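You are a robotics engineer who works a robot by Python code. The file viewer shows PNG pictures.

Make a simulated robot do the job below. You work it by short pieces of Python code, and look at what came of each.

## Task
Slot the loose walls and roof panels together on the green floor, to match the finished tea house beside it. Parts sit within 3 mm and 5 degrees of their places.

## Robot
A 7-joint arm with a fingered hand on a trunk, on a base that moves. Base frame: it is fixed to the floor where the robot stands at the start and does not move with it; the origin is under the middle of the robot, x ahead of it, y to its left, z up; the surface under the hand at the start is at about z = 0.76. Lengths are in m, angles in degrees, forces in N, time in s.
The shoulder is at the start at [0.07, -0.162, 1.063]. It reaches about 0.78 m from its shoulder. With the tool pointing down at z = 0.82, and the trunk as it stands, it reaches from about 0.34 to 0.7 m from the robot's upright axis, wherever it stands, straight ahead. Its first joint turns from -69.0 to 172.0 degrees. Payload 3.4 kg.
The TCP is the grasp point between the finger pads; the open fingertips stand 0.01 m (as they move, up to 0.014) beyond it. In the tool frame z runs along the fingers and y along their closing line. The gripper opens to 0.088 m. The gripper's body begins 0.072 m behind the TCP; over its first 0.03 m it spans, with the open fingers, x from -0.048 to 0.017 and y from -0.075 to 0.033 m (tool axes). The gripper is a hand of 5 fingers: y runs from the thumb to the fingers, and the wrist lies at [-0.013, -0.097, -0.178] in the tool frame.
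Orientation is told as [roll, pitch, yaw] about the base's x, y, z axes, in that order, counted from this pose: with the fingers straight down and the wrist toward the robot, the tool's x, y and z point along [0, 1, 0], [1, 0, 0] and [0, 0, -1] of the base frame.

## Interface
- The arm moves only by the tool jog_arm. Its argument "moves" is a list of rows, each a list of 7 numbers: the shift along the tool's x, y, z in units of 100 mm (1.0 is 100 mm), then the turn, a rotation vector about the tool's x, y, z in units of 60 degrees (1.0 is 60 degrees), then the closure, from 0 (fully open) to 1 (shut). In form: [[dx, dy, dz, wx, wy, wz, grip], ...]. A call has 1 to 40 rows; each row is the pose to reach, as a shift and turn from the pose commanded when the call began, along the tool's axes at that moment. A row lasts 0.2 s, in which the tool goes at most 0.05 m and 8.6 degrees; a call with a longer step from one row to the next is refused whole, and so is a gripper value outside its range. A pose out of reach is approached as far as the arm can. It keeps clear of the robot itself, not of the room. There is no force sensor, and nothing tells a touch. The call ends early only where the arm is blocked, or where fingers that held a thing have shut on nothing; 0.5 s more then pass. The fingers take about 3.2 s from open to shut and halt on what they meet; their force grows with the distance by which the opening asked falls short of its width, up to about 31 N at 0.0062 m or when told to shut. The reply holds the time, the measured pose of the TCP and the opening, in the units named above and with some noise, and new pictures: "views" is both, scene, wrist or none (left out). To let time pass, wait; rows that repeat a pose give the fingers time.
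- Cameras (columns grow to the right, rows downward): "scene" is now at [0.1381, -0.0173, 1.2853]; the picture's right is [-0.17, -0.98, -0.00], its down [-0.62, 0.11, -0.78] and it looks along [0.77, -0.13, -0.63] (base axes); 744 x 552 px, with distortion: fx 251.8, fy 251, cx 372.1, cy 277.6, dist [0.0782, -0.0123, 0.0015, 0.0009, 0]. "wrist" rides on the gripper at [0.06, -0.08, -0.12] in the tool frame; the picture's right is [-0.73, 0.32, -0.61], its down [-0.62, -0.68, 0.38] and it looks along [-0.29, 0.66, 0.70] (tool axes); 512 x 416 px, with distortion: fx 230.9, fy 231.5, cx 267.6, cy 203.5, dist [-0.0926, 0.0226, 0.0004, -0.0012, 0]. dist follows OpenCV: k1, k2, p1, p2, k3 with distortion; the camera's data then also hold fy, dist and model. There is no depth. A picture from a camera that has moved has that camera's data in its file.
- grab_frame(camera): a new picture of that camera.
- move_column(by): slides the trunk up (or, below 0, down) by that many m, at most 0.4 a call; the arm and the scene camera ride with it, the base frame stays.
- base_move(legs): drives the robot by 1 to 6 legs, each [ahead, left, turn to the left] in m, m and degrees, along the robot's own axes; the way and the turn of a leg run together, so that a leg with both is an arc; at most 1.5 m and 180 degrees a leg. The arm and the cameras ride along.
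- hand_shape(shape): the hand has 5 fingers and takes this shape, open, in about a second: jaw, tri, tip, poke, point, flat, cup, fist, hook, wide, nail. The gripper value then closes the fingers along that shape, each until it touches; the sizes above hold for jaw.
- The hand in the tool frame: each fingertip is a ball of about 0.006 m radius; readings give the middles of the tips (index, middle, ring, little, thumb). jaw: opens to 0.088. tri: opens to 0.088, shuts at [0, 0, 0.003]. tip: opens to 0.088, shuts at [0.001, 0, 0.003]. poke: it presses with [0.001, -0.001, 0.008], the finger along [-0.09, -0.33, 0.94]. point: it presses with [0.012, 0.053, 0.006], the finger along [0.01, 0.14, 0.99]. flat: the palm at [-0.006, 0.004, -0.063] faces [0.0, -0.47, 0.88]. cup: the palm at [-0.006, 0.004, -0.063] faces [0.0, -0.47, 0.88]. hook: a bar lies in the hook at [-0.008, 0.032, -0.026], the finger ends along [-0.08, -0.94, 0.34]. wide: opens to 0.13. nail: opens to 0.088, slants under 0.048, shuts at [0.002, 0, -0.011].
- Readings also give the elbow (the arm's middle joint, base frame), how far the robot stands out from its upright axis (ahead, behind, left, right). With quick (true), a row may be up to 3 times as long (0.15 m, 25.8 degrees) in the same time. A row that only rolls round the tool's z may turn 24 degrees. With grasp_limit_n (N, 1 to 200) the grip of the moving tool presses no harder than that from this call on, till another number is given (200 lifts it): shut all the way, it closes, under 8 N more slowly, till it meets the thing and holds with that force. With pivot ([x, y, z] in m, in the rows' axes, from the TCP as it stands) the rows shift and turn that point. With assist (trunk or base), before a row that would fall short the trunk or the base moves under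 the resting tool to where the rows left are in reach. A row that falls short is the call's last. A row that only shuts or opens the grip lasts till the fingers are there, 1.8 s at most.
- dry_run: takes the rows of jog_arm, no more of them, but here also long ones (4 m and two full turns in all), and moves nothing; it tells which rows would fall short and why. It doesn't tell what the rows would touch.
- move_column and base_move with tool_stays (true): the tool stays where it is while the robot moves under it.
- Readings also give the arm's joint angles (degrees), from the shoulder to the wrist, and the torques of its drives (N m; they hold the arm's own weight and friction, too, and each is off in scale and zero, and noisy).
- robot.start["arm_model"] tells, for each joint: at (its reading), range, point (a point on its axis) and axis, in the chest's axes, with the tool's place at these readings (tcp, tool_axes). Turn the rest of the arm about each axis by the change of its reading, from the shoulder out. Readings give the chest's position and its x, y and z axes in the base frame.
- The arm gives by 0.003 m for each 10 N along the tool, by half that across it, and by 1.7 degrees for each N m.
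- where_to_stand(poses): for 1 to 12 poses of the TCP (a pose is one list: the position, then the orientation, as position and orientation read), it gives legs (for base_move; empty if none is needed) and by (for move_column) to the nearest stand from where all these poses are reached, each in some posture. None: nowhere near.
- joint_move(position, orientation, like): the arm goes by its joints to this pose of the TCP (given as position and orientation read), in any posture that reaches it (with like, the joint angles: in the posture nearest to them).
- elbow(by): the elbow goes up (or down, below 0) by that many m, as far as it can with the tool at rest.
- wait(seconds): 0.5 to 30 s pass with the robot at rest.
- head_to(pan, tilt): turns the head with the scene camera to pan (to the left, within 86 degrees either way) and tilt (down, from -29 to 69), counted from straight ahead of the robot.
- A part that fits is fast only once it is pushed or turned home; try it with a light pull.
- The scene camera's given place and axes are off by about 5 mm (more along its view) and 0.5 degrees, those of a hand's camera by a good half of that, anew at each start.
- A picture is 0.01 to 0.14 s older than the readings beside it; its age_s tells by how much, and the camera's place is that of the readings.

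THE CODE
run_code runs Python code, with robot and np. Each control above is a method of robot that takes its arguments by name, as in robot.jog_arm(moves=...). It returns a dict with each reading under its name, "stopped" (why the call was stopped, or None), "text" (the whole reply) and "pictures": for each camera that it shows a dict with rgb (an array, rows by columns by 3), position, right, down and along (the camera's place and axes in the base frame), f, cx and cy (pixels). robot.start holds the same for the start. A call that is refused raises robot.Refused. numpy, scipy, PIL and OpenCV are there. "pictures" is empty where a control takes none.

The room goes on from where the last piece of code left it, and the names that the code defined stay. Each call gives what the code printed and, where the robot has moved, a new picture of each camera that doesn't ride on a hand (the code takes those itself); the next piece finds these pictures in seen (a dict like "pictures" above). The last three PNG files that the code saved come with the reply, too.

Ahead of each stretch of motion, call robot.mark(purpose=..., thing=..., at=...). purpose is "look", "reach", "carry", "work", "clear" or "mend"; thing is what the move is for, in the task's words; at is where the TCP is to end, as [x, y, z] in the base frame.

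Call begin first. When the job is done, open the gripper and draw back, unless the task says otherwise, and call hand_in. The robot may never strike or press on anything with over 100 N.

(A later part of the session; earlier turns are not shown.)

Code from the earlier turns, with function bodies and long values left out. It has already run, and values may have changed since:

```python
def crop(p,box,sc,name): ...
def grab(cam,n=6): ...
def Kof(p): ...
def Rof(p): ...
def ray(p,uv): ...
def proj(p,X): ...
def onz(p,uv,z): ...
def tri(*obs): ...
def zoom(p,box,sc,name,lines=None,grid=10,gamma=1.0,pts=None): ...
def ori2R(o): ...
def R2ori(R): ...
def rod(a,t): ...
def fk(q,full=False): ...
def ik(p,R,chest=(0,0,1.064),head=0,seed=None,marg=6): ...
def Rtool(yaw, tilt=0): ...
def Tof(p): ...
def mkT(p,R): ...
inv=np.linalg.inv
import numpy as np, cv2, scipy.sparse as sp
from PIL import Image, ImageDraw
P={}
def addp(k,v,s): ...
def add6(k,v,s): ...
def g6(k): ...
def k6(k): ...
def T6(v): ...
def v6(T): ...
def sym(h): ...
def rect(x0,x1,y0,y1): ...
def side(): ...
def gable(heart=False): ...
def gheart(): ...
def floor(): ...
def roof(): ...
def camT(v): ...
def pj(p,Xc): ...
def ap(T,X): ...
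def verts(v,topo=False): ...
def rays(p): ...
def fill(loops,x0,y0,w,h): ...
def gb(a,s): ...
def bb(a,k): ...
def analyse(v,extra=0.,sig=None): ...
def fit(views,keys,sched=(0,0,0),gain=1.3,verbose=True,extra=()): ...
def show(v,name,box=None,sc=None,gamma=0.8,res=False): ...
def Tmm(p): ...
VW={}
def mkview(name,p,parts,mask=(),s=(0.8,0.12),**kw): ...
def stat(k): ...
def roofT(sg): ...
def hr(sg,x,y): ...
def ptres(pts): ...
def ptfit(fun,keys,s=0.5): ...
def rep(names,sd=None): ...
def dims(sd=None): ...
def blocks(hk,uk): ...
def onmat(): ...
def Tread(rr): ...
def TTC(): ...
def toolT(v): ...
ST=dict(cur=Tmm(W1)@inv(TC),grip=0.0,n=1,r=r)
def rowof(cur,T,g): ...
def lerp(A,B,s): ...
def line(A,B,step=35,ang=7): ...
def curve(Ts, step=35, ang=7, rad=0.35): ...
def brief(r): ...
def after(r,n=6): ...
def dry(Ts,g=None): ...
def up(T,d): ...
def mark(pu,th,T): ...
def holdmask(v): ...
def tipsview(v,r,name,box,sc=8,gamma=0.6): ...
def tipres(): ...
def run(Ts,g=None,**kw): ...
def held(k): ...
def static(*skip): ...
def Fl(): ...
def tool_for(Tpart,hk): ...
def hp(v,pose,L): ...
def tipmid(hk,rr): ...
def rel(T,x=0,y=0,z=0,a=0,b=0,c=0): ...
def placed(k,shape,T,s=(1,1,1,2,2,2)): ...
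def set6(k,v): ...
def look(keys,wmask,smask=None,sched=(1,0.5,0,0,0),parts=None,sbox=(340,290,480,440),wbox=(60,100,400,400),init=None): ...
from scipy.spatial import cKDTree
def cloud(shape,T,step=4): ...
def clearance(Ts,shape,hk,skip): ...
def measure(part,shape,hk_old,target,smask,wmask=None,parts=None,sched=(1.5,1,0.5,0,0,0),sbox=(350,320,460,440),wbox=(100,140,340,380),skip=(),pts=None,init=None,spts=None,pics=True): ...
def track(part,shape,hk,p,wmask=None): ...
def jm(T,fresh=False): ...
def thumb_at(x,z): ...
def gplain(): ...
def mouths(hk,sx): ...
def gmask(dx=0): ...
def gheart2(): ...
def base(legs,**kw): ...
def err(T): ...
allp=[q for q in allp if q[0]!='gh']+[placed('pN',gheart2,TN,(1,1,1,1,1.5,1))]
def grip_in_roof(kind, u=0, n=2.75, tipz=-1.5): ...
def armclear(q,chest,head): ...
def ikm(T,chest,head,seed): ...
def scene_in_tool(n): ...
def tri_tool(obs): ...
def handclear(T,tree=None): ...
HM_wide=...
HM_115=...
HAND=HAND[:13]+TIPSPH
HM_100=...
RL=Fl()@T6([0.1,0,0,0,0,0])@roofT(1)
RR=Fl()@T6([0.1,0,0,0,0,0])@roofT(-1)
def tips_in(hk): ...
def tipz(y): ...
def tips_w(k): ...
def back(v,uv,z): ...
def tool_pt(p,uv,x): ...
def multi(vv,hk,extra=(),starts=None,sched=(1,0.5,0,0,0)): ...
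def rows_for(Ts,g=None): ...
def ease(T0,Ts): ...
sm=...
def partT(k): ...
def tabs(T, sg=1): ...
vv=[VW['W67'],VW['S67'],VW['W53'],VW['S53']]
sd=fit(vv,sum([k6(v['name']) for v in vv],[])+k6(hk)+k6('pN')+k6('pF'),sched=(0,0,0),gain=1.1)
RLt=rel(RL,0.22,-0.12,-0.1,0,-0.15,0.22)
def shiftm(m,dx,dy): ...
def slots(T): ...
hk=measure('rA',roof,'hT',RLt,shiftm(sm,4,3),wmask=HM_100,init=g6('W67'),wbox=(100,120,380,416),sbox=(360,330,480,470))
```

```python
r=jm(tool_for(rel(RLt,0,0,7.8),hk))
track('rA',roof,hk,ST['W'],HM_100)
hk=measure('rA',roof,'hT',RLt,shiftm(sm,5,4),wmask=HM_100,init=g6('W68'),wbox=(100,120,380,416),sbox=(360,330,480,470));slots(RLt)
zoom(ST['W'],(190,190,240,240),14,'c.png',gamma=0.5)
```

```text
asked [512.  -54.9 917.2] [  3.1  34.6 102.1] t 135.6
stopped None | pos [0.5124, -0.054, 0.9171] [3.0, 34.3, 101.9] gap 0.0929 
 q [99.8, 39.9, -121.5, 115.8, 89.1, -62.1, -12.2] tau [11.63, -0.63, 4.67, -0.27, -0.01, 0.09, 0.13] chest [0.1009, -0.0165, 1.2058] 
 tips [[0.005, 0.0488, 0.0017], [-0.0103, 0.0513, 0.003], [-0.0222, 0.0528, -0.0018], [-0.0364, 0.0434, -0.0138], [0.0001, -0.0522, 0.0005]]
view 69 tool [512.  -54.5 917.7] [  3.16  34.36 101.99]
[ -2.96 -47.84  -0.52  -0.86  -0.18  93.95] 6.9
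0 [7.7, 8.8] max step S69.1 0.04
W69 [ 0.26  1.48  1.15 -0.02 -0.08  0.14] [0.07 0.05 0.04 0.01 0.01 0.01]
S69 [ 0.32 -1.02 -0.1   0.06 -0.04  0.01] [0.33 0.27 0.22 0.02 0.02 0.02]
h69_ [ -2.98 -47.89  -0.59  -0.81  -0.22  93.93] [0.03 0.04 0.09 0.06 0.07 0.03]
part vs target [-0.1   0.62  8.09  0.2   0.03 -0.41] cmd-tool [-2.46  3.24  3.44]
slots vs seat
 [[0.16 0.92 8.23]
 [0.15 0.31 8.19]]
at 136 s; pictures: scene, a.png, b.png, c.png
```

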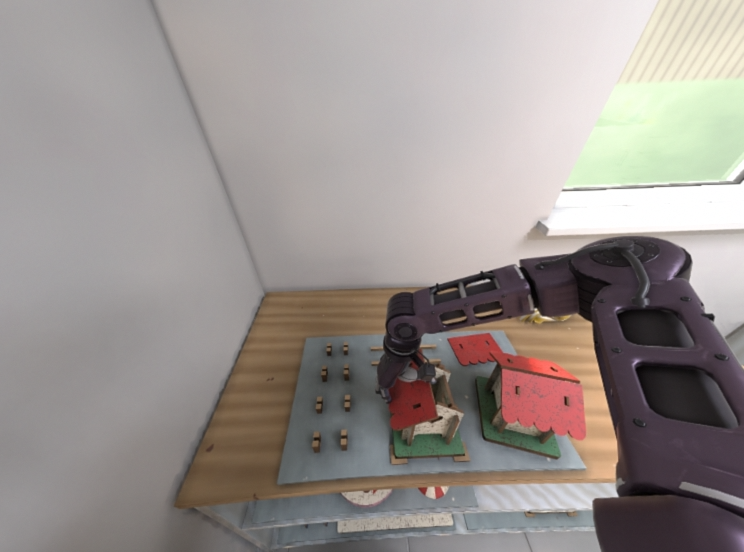

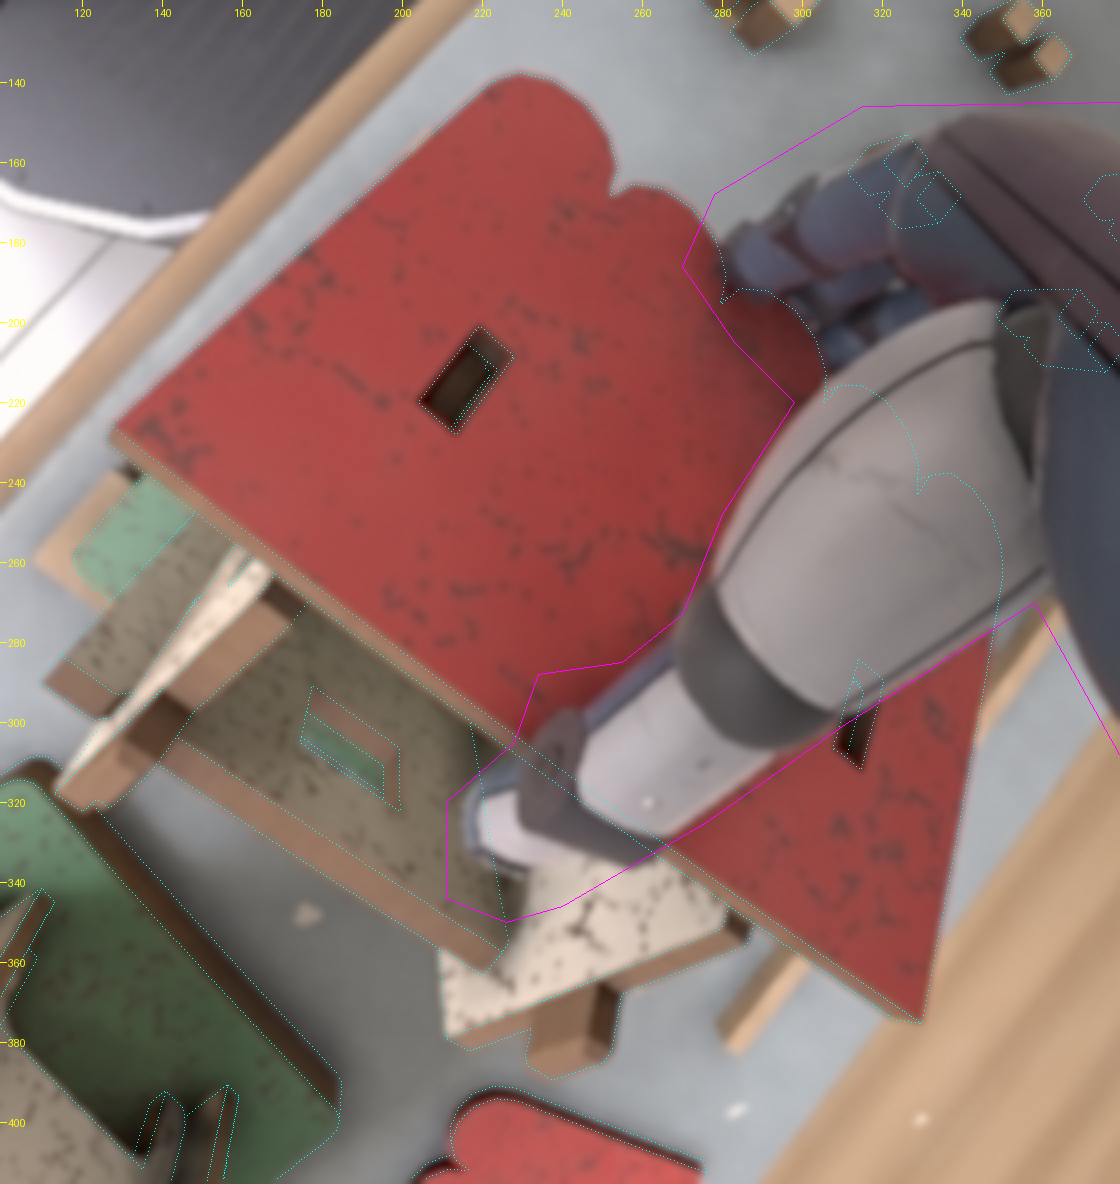

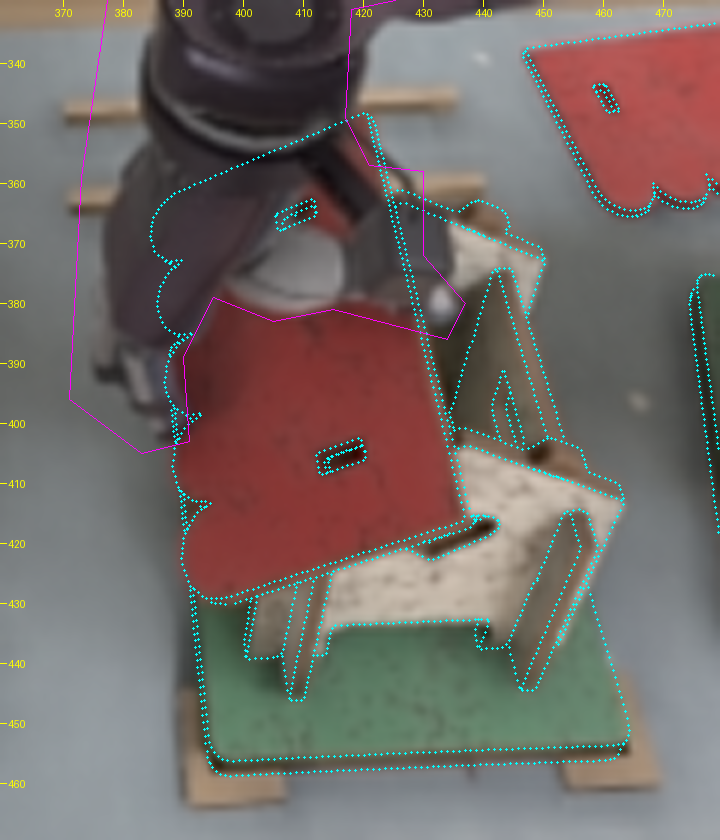

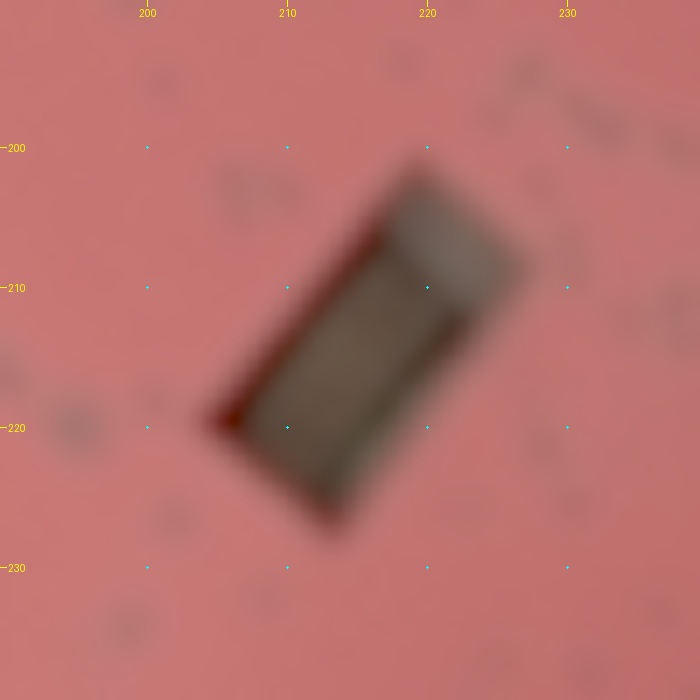

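```python
r=jm(tool_for(rel(RLt,0,0.1,-0.4,0,0,-0.1),hk))
track('rA',roof,hk,ST['W'],HM_100)
hk=measure('rA',roof,'hT',RLt,shiftm(sm,7,6),wmask=HM_100,init=g6('W69'),wbox=(100,120,380,416),sbox=(360,330,480,470));slots(RLt);tips_in(hk)
zoom(ST['W'],(190,190,240,240),14,'c.png',gamma=0.5)
```

```text
asked [512.6 -60.3 910.5] [  3.3  34.7 102.5] t 136.3
stopped None | pos [0.5123, -0.0617, 0.9096] [3.2, 34.7, 102.5] gap 0.0929 
 q [96.7, 41.2, -119.3, 115.5, 86.9, -63.8, -13.1] tau [10.79, 0.15, 4.75, 0.29, -0.03, -0.25, 0.11] chest [0.1015, -0.016, 1.2087] 
 tips [[0.005, 0.0488, 0.0017], [-0.0103, 0.0513, 0.003], [-0.0222, 0.0528, -0.0018], [-0.0364, 0.0434, -0.0138], [0.0001, -0.0522, 0.0005]]
view 70 tool [513.3 -59.9 911.8] [  3.27  34.78 102.5 ]
[ -2.99 -47.88  -0.67  -0.77  -0.28  93.92] 6.4
0 [7.6, 9.2] max step S70.1 0.05
W70 [-0.32  0.69  1.75 -0.   -0.08  0.08] [0.06 0.05 0.04 0.01 0.01 0.01]
S70 [ 0.14 -1.3  -0.07  0.05 -0.04  0.01] [0.35 0.29 0.23 0.03 0.03 0.02]
h70_ [ -3.   -47.9   -0.68  -0.76  -0.29  93.91] [0.03 0.05 0.12 0.08 0.09 0.03]
part vs target [ 0.02  0.15  0.13 -0.31 -0.18  0.07] cmd-tool [-2.26  3.07  3.32]
slots vs seat
 [[-0.02  0.1  -0.2 ]
 [-0.02  0.2   0.06]]
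tips in part frame
 [[-14.1  95.7  -3.2]
 [  1.   99.2  -4.7]
 [ 12.8 101.5  -0. ]
 [ 27.8  93.   11.7]
 [ -2.3  -4.8  -2.7]]
at 136 s; pictures: scene, a.png, b.png, c.png
```

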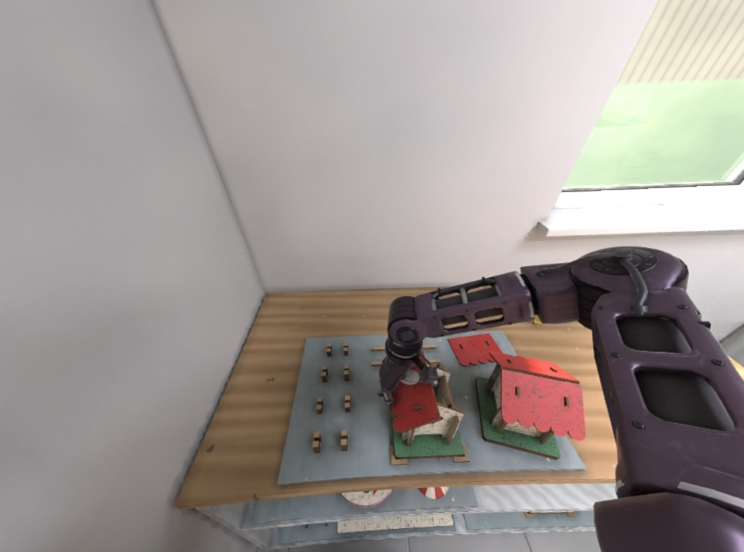

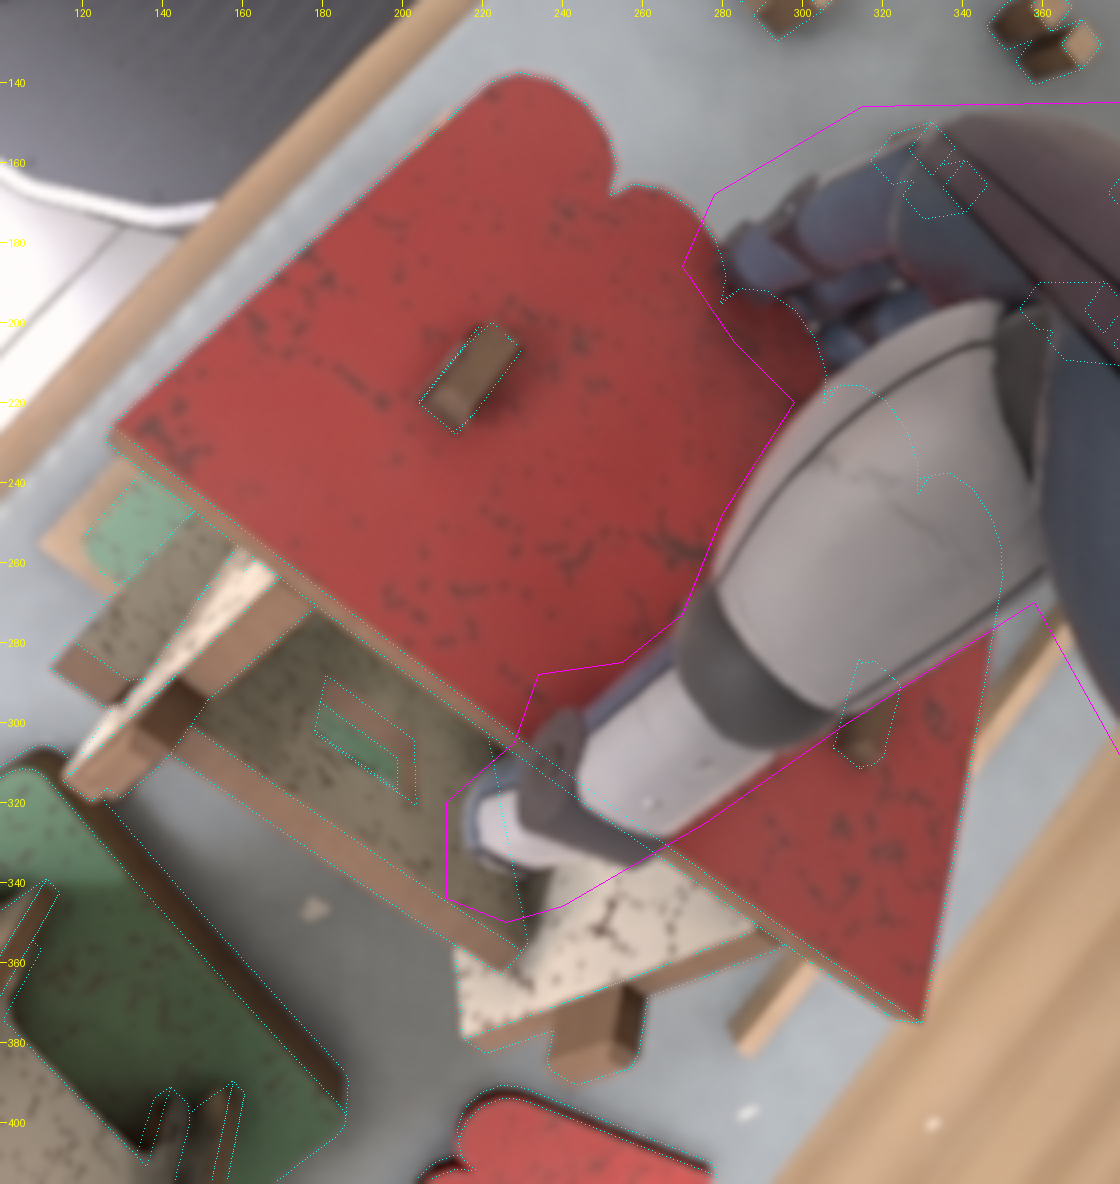

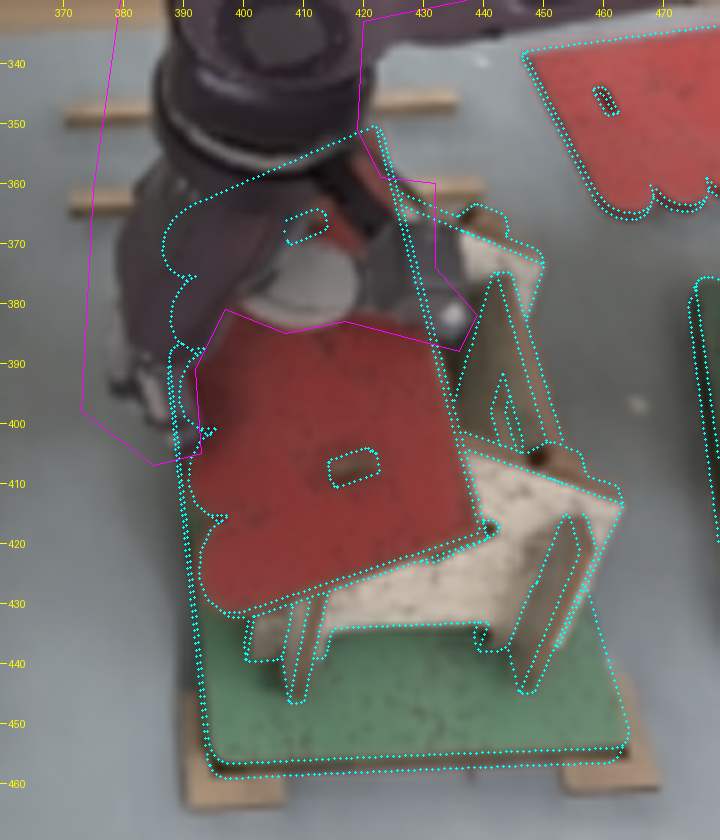

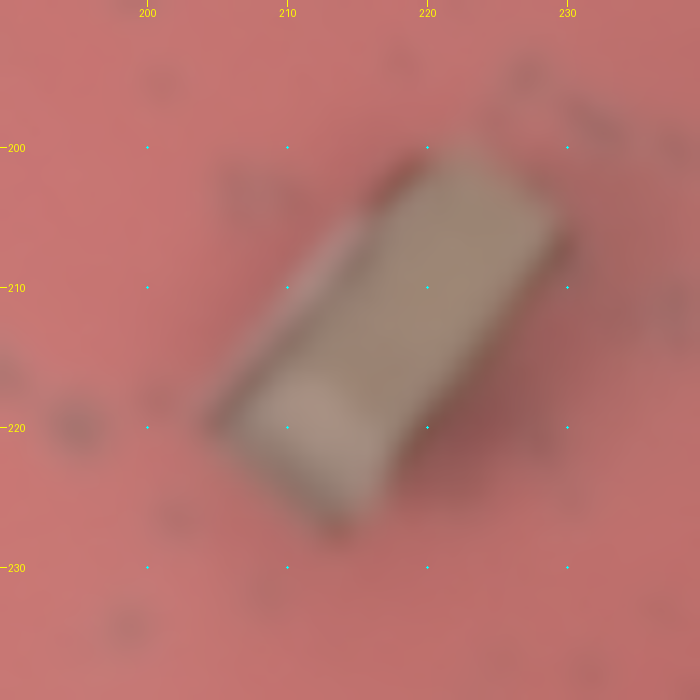

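```python
print(HAND)
def handview(vs,vw,name,box,sc=6,H=None):
    C=inv(camT(vs))@toolT(vw);zoom(vs['p'],box,sc,name,gamma=0.6);im=Image.open(name);d=ImageDraw.Draw(im)
    for i,(c,rr) in enumerate(H or HAND):
        X=ap(C,np.array([c],float))[0];z=X/np.linalg.norm(X);a=np.cross(z,[0,1,0]);a/=np.linalg.norm(a);b=np.cross(z,a)
        t=np.linspace(0,2*np.pi,40)[:,None];u=(pj(vs['p'],X+rr*(np.cos(t)*a+np.sin(t)*b))-box[:2]+.5)*sc
        d.line([tuple(x) for x in u],fill=(255,255,0));d.text(tuple(u.mean(0)),str(i),fill=(0,255,0))
    im.save(name)
handview(VW['S67'],VW['W67'],'a.png',(350,270,470,420),7)
TB=T6(g6('rB'));TgB=TB@grip_in_roof('eave',14.2,6.2,2.5);TgB=TgB@T6([0,3,0,0,0,0])
print(TgB[:3,3].round(1),R2ori(TgB[:3,:3]).round(1),handclear(TgB).round(1))
c=np.concatenate([cloud(q[1],q[2](None),2) for q in allp if q[0][0]=='h']);ct=ap(inv(TgB),c)
import matplotlib;matplotlib.use('Agg')
```

```text
[(array([  65.1265,  -89.617 , -132.3801]), 17), (array([  45.8323,  -83.451 , -135.7471]), 8), (array([  32.0506,  -79.0468, -138.152 ]), 8), (array([  18.269 ,  -74.6425, -140.557 ]), 8), (array([ -13.,  -97., -178.]), 37), (array([ -13.,  -70., -142.]), 33), (array([ -13.,  -48., -112.]), 27), (array([ -2., -28., -88.]), 22), (array([-26., -28., -88.]), 22), (array([  0.,  -8., -78.]), 20), (array([-28.,  -8., -78.]), 20), (array([  4., -42., -68.]), 17), (array([  3., -45., -50.]), 13), (array([  0., -66.,  -8.]), 8), (array([ 5., 66., -8.]), 8), (array([-23.,  62.,  -8.]), 8), (array([-39.,  55., -22.]), 8)]
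[ 742.6 -264.6  774.3] [ 0.1 -0.1 14.5] [ 15.5  15.   16.1  22.8  19.2   8.9  23.3  46.3  55.5  69.6  78.4  48.3  56.9  27.7 152.3 155.2 155.3]
Traceback (most recent call last):
  File "code104", line 13, in <module>
    import matplotlib;matplotlib.use('Agg')
    ^^^^^^^^^^^^^^^^^
ModuleNotFoundError: No module named 'matplotlib'
at 136 s; pictures: a.png
```

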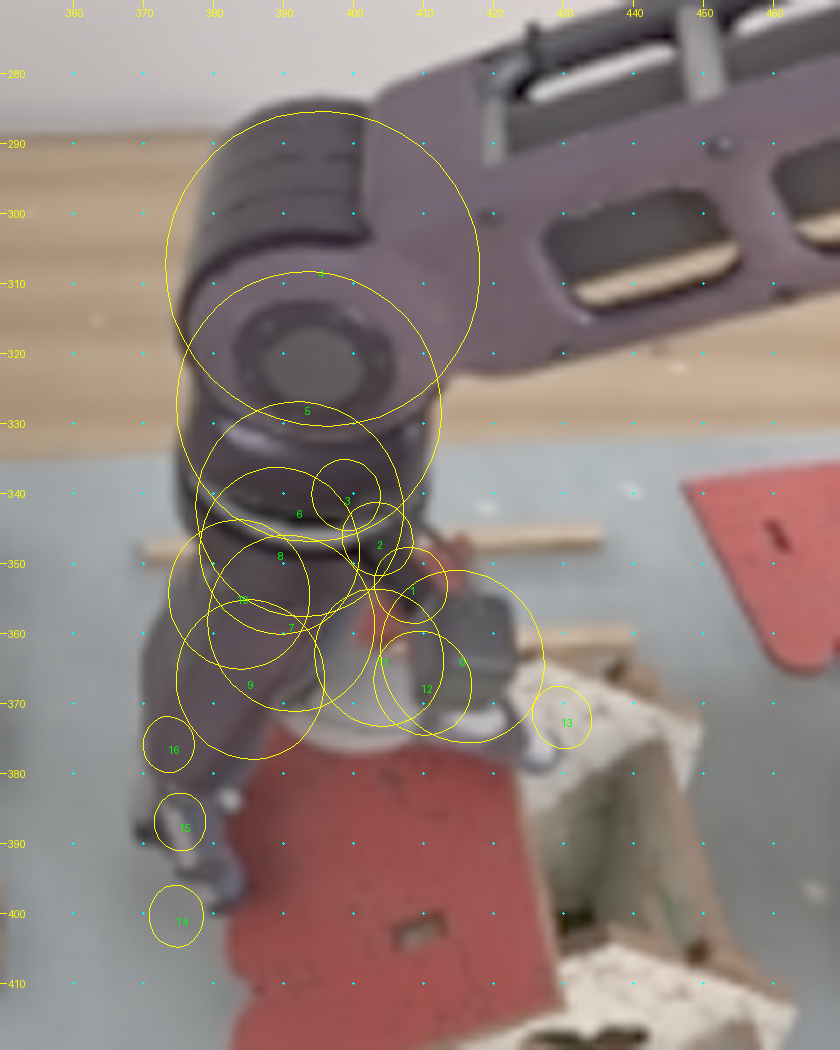

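```python
allp=[q for q in allp if q[0] not in('rA','pA')]+[placed('pA',roof,RLt,(0.7,0.7,0.7,0.7,0.7,0.7))]
HT=cKDTree(np.concatenate([cloud(q[1],q[2](None),3) for q in static('rB')]))
chest=np.array(ST['r']['chest position']);head=14.66
# family of postures at the pick
rng=np.random.default_rng(0);sols=[]
for i in range(40):
    s=np.array([80,30,-110,60,80,-50,80])+rng.normal(0,25,7);q,e=ik(TgB[:3,3]/1000,TgB[:3,:3],chest,head,s,marg=1)
    if e<0.5: sols.append((armclear(q,chest,head),q.round()))
for a in sorted(sols,key=lambda a:a[0][0])[::4]: print(a)
T0=ST['cur'].copy();Tp=rel(T0,0,0,1.0)
ThB=up(rel(TgB,0,4,0),40)
Tc=curve([T0,rel(T0,0,0,-55),mkT([600,-90,1010],Rtool(65,-15)),mkT([735,-225,950],Rtool(22,0)),ThB],step=35,ang=8)
print(len(Tc),[int(handclear(T).min()) for T in Tc])
q=np.array(ST['r']['joint angles'])
for T in Tc+[TgB]:
    q,m=ikm(T,chest,head,q);print(T[:3,3].round(),q.round(),round(m),armclear(q,chest,head))
Ts=[Tp,Tp,Tp]+Tc;gs=[1,0.05,0.0]+[0]*(len(Tc)-4)+[0.04,0.08,0.12,0.12]
dry(Ts+[TgB],gs+[0.12])
```

```text
((4, array([ 404., -322., 1037.])), array([ 34.,  47., -38.,  55.,  63., -37.,  -7.]))
((17, array([ 422., -335., 1074.])), array([ 47.,  53., -70.,  55.,  77., -26.,   1.]))
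((20, array([ 428., -335., 1085.])), array([ 52.,  53., -80.,  55.,  82., -23.,   2.]))
((21, array([ 435., -334., 1097.])), array([ 57.,  54., -91.,  55.,  88., -19.,   3.]))
((22, array([ 444., -330., 1110.])), array([  63.,   53., -104.,   55.,   96.,  -15.,    3.]))
((22, array([ 440., -332., 1104.])), array([ 60.,  53., -98.,  55.,  92., -17.,   3.]))
((22, array([ 439., -332., 1103.])), array([ 60.,  53., -97.,  55.,  91., -17.,   3.]))
((23, array([ 457., -321., 1127.])), array([  71.,   51., -122.,   55.,  115.,   -9.,   -5.]))
((23, array([ 454., -323., 1124.])), array([  70.,   52., -118.,   55.,  110.,  -10.,   -2.]))
((23, array([ 457., -321., 1127.])), array([  71.,   51., -122.,   55.,  116.,   -9.,   -6.]))
16 [31, 49, 54, 57, 63, 66, 70, 84, 80, 71, 64, 52, 34, 19, 33, 36]
[512. -41. 938.] [ 102.   37. -121.  115.   93.  -63.  -12.] 18 (179, array([ 501., -251., 1251.]))
[524. -40. 962.] [ 105.   40. -119.  115.   95.  -63.  -11.] 18 (198, array([ 494., -265., 1261.]))
[541. -50. 974.] [ 106.   45. -118.  114.   96.  -62.  -10.] 19 (205, array([ 483., -289., 1263.]))
[559. -62. 985.] [ 107.   50. -118.  112.   97.  -60.   -8.] 21 (212, array([ 471., -311., 1262.]))
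[576. -74. 995.] [ 108.   54. -117.  111.   97.  -58.   -7.] 23 (221, array([ 460., -329., 1261.]))
[ 595.  -89. 1000.] [ 108.   57. -117.  109.   97.  -56.   -5.] 25 (227, array([ 449., -345., 1257.]))
[ 616. -107.  999.] [ 108.   60. -117.  106.   96.  -54.   -3.] 27 (229, array([ 439., -357., 1251.]))
[ 638. -128.  993.] [ 107.   63. -117.  103.   94.  -50.   -0.] 30 (222, array([ 431., -367., 1245.]))
[ 661. -151.  983.] [ 105.   65. -118.   99.   91.  -46.    3.] 29 (206, array([ 425., -374., 1238.]))
[ 684. -174.  972.] [ 103.   66. -118.   95.   89.  -42.    7.] 29 (192, array([ 422., -377., 1231.]))
[ 707. -197.  960.] [ 101.   66. -119.   90.   88.  -38.   10.] 28 (178, array([ 422., -378., 1225.]))
[ 726. -219.  941.] [  98.   65. -119.   85.   86.  -33.   14.] 28 (161, array([ 426., -375., 1216.]))
[ 737. -235.  913.] [  93.   64. -120.   80.   85.  -27.   17.] 27 (137, array([ 431., -369., 1204.]))
[ 741. -245.  880.] [  88.   61. -121.   75.   86.  -22.   18.] 26 (108, array([ 438., -362., 1190.]))
[ 744. -254.  847.] [  83.   59. -120.   69.   88.  -18.   17.] 27 (80, array([ 444., -352., 1172.]))
[ 746. -264.  814.] [  76.   56. -118.   62.   94.  -15.   12.] 29 (54, array([ 449., -340., 1149.]))
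[ 743. -265.  774.] [  66.   53. -111.   55.  101.  -12.    1.] 36 (23, array([ 449., -327., 1117.]))
every row is in reach
fingertips at the last pose, as now bent (base frame): [[0.788, -0.247, 0.773], [0.794, -0.261, 0.772], [0.799, -0.273, 0.777], [0.793, -0.288, 0.789], [0.691, -0.277, 0.775]]
at 136 s; pictures: scene
```

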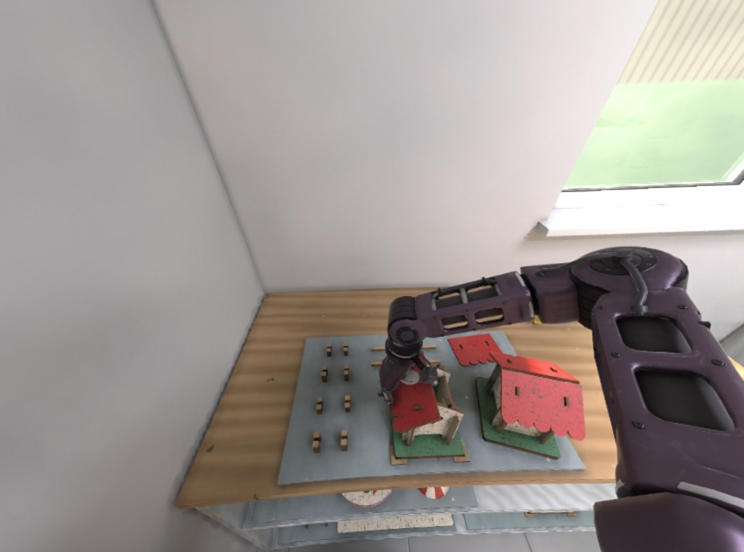

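```python
T0=ST['cur'].copy();Tp=rel(T0,0,0,1.0);Tb=rel(T0,0,0,-48)
mark('clear','roof panel',Tb)
Ts=[Tp,Tp,rel(T0,0,0,-8),rel(T0,0,0,-28),Tb]
r=run(Ts,[1,0.04,0,0,0])
look(['pA'],HM_wide,shiftm(sm,-4,-5),init=g6('W70'),wbox=(100,120,380,416),sbox=(360,330,480,470))
print('A vs seat',v6(inv(RL)@partT('pA')).round(2))
```

```text
stopped None | pos [0.5102, -0.0334, 0.9508] [3.2, 34.7, 102.5] gap 0.1292 
 q [100.4, 37.9, -115.2, 115.8, 92.4, -67.9, -10.8] tau [11.84, -0.41, 4.82, 0.01, 0.13, 0.02, 0.11] chest [0.1013, -0.0164, 1.2075] 
 tips [[0.0052, 0.0716, -0.0126], [-0.0101, 0.0712, -0.0106], [-0.0228, 0.0717, -0.0143], [-0.0378, 0.0646, -0.0296], [0.0, -0.0712, -0.0128]]
view 71 tool [509.3 -32.2 951.1] [  3.22  34.77 102.52]
0 [7.4, 9.1] max step S71.1 0.09
W71 [ 0.72  1.37  1.93 -0.11 -0.18  0.06] [0.12 0.09 0.07 0.01 0.02 0.01]
S71 [-1.39 -0.67 -0.2   0.09  0.06 -0.05] [0.35 0.28 0.22 0.03 0.03 0.02]
pA [  0.29   0.75 156.83 -35.17   0.05   0.46] [0.05 0.1  0.17 0.11 0.12 0.06]
tool [511.08 -32.81 949.49] [  3.32  34.95 102.48] cmd-tool [-2.76  2.76  3.13]
A vs seat [ 0.19  0.93 -0.55 -0.24 -0.23  0.41]
at 139 s; pictures: scene, a.png, b.png
```

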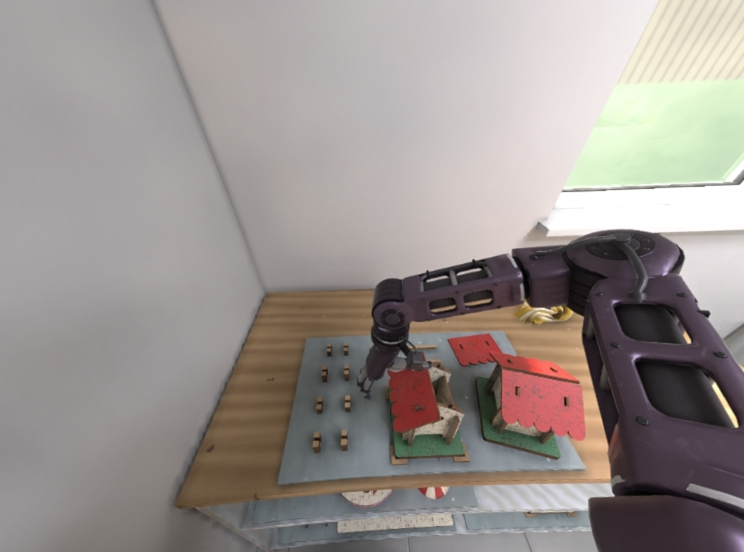

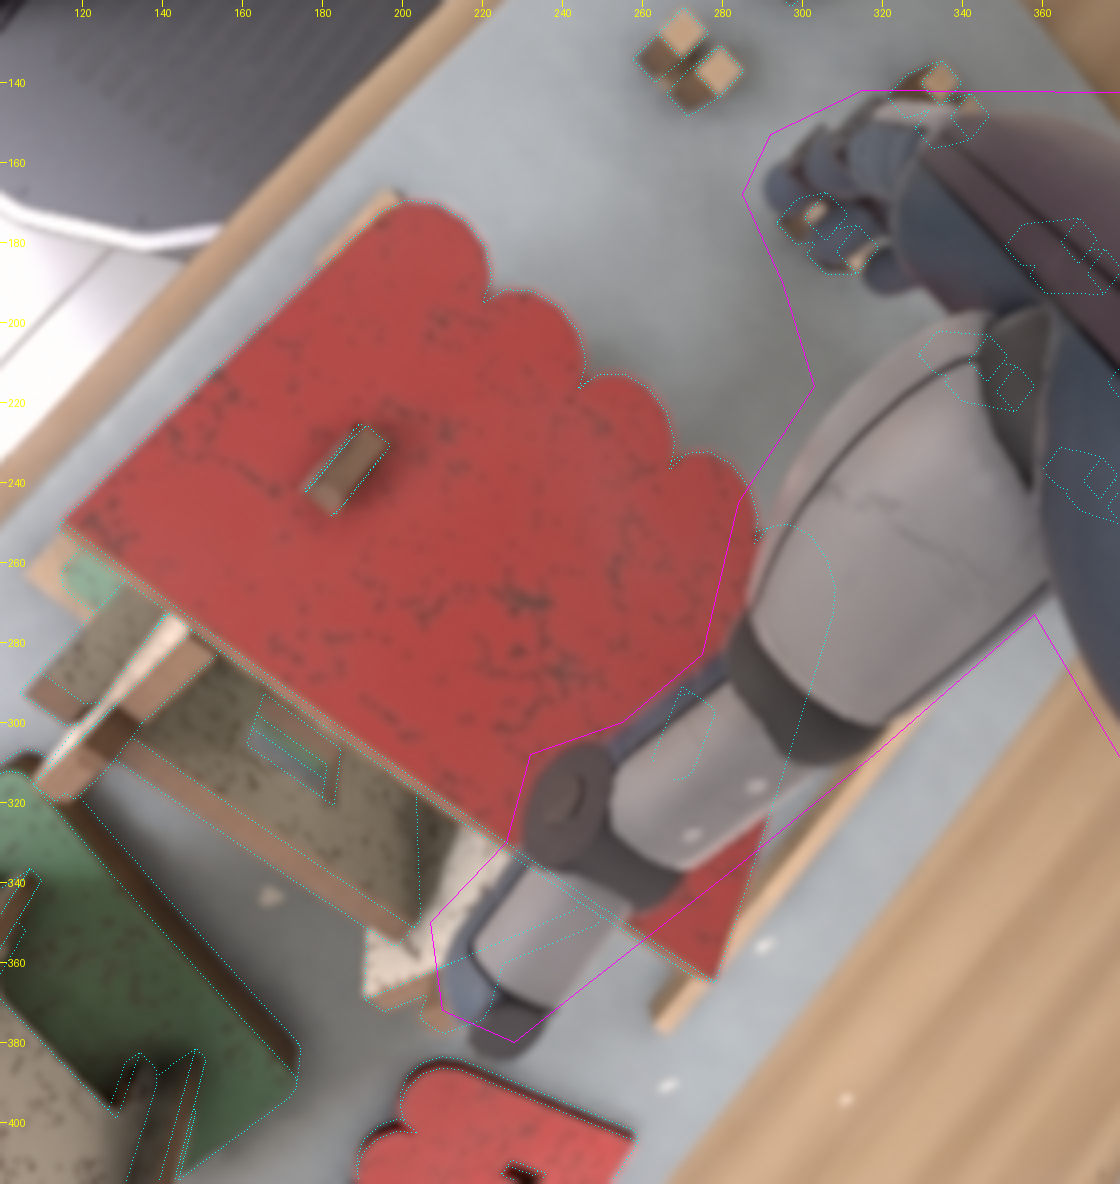

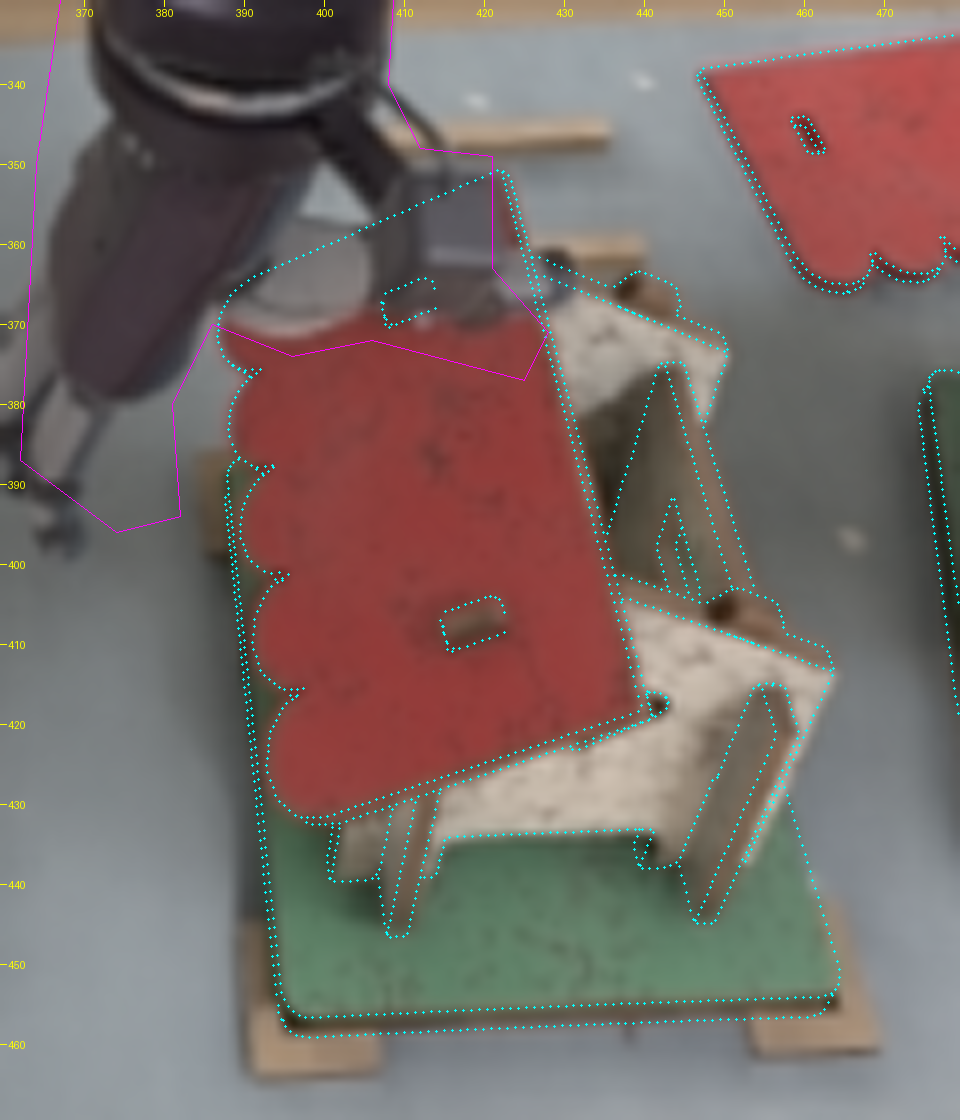

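```python
T0=ST['cur'].copy()
ThB=up(rel(TgB,0,4,0),36)
Tc=curve([T0,mkT([565,-55,1005],Rtool(82,-24)),mkT([660,-140,995],Rtool(50,-10)),mkT([748,-228,925],Rtool(20,0)),ThB],step=35,ang=8)
Tc=Tc[:-1]+[lerp(Tc[-2],Tc[-1],0.7),Tc[-1]]
print(len(Tc),[int(handclear(T).min()) for T in Tc])
gs=[0]*(len(Tc)-5)+[0.04,0.08,0.12,0.12,0.12]
t=robot.dry_run(moves=rows_for(Tc,gs))['text'];print(t)
if t.startswith('every row') and min(handclear(T).min() for T in Tc)>24:
    mark('reach','roof panel',TgB)
    r=run(Tc,gs);print(r['elbow'])
    zoom(ST['W'],(0,0,512,416),2,'a.png',grid=50)
    zoom(ST['S'],(400,260,600,440),6,'b.png',grid=20)
```

```text
16 [55, 67, 71, 70, 69, 77, 95, 85, 74, 63, 51, 35, 25, 38, 36, 33]
every row is in reach
fingertips at the last pose, as now bent (base frame): [[0.812, -0.24, 0.822], [0.816, -0.255, 0.821], [0.82, -0.267, 0.824], [0.816, -0.284, 0.84], [0.676, -0.281, 0.823]]
stopped None | pos [0.744, -0.2622, 0.8085] [0.3, -0.1, 14.7] gap 0.114 
 q [73.9, 56.3, -114.3, 62.9, 89.4, -15.7, 14.4] tau [11.59, 2.28, 3.55, -1.04, -0.11, 0.47, 0.13] chest [0.1014, -0.0171, 1.2084] 
 tips [[0.0051, 0.0624, -0.0061], [-0.009, 0.0632, -0.0052], [-0.0222, 0.0632, -0.0085], [-0.0374, 0.0605, -0.026], [0.0011, -0.0635, -0.0064]]
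view 72 tool [ 745.7 -262.   809.7] [ 0.28  0.08 14.87]
[0.4462, -0.342, 1.1414]
at 143 s; pictures: scene, a.png, b.png
```

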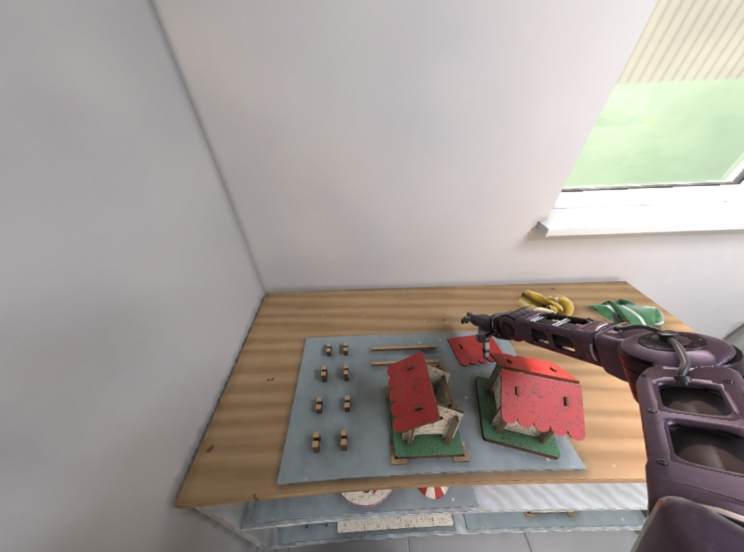

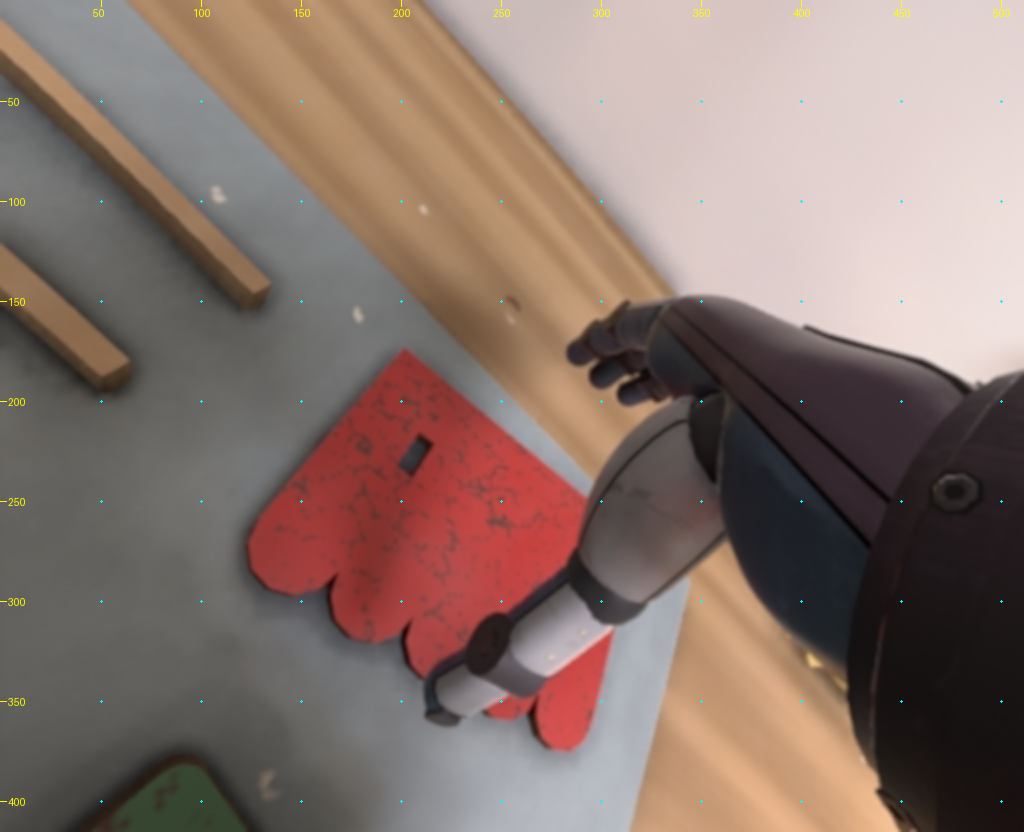

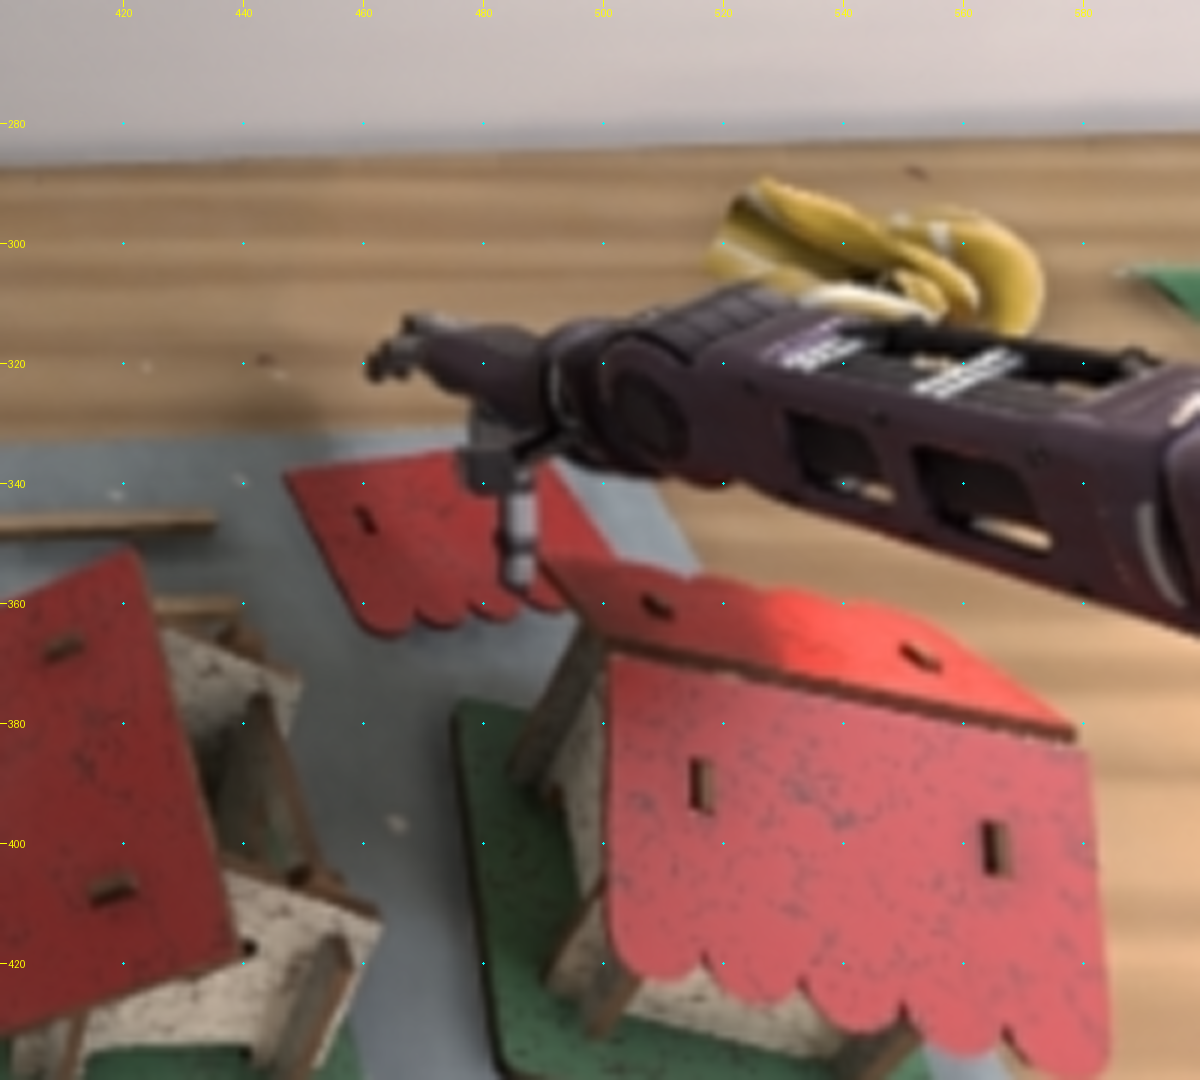

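```python
smB=[(458,326),(464,310),(490,311),(525,304),(600,318),(700,330),(700,400),(600,368),(520,343),(490,338),(490,359),(481,359),(481,343),(474,343),(474,329)]
look([],HM_115,smB,init=[0,0,0],wbox=(60,140,340,416),sbox=(440,300,590,440))
vv=[VW['W72'],VW['S72']];sd=fit(vv,k6('W72')+k6('S72')+k6('rB'),sched=(0.5,0,0),gain=1.1);rep(['W72','rB'],sd);ST['cur']=toolT(vv[0])
tips_w('rB');print(v6(inv(T6(g6('rB')))@ST['cur']).round(2));print(handclear(ST['cur']).round(1))
show(vv[0],'a.png',box=(60,140,340,416),sc=4)
handview(VW['S72'],VW['W72'],'b.png',(450,290,570,380),9)
zoom(ST['W'],(270,140,350,215),12,'c.png',gamma=0.5)
```

```text
0 [5.8, 8.4] max step W72.0 0.1
W72 [ 1.77  1.72  4.28  0.1   0.01 -0.01] [0.23 0.17 0.07 0.05 0.07 0.04]
S72 [-0.91 -1.2   0.14  0.05  0.04 -0.03] [0.35 0.28 0.23 0.03 0.03 0.02]
tool [ 748.99 -264.7   807.24] [ 0.3   0.   14.93] cmd-tool [-4.94  4.43  5.93]
0.5 [6.2, 8.3] max step rB.2 0.74
0 [5.9, 8.4] max step rB.2 0.2
0 [5.9, 8.4] max step rB.2 0.06
W72 [ 1.2   1.46  5.12 -0.23  0.1  -0.09] [0.42 0.4  0.31 0.13 0.13 0.12]
rB [ 790.89 -267.33  764.7     0.14    0.05  104.38] [0.07 0.34 0.4  0.13 0.13 0.12]
tips in part frame
 [[ 17.6 -22.   46.1]
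 [  3.5 -22.9  45.2]
 [ -9.7 -23.   48.4]
 [-25.  -20.4  65.9]
 [ 12.7 103.9  46.5]]
[  12.56   40.08   41.55 -179.93   -0.13    0.38]
[ 32.4  42.5  47.2  54.1  47.3  39.5  39.2  49.9  59.6  70.3  79.6  40.3  47.9  46.7 162.2 165.1 163.5]
at 143 s; pictures: a.png, b.png, c.png
```

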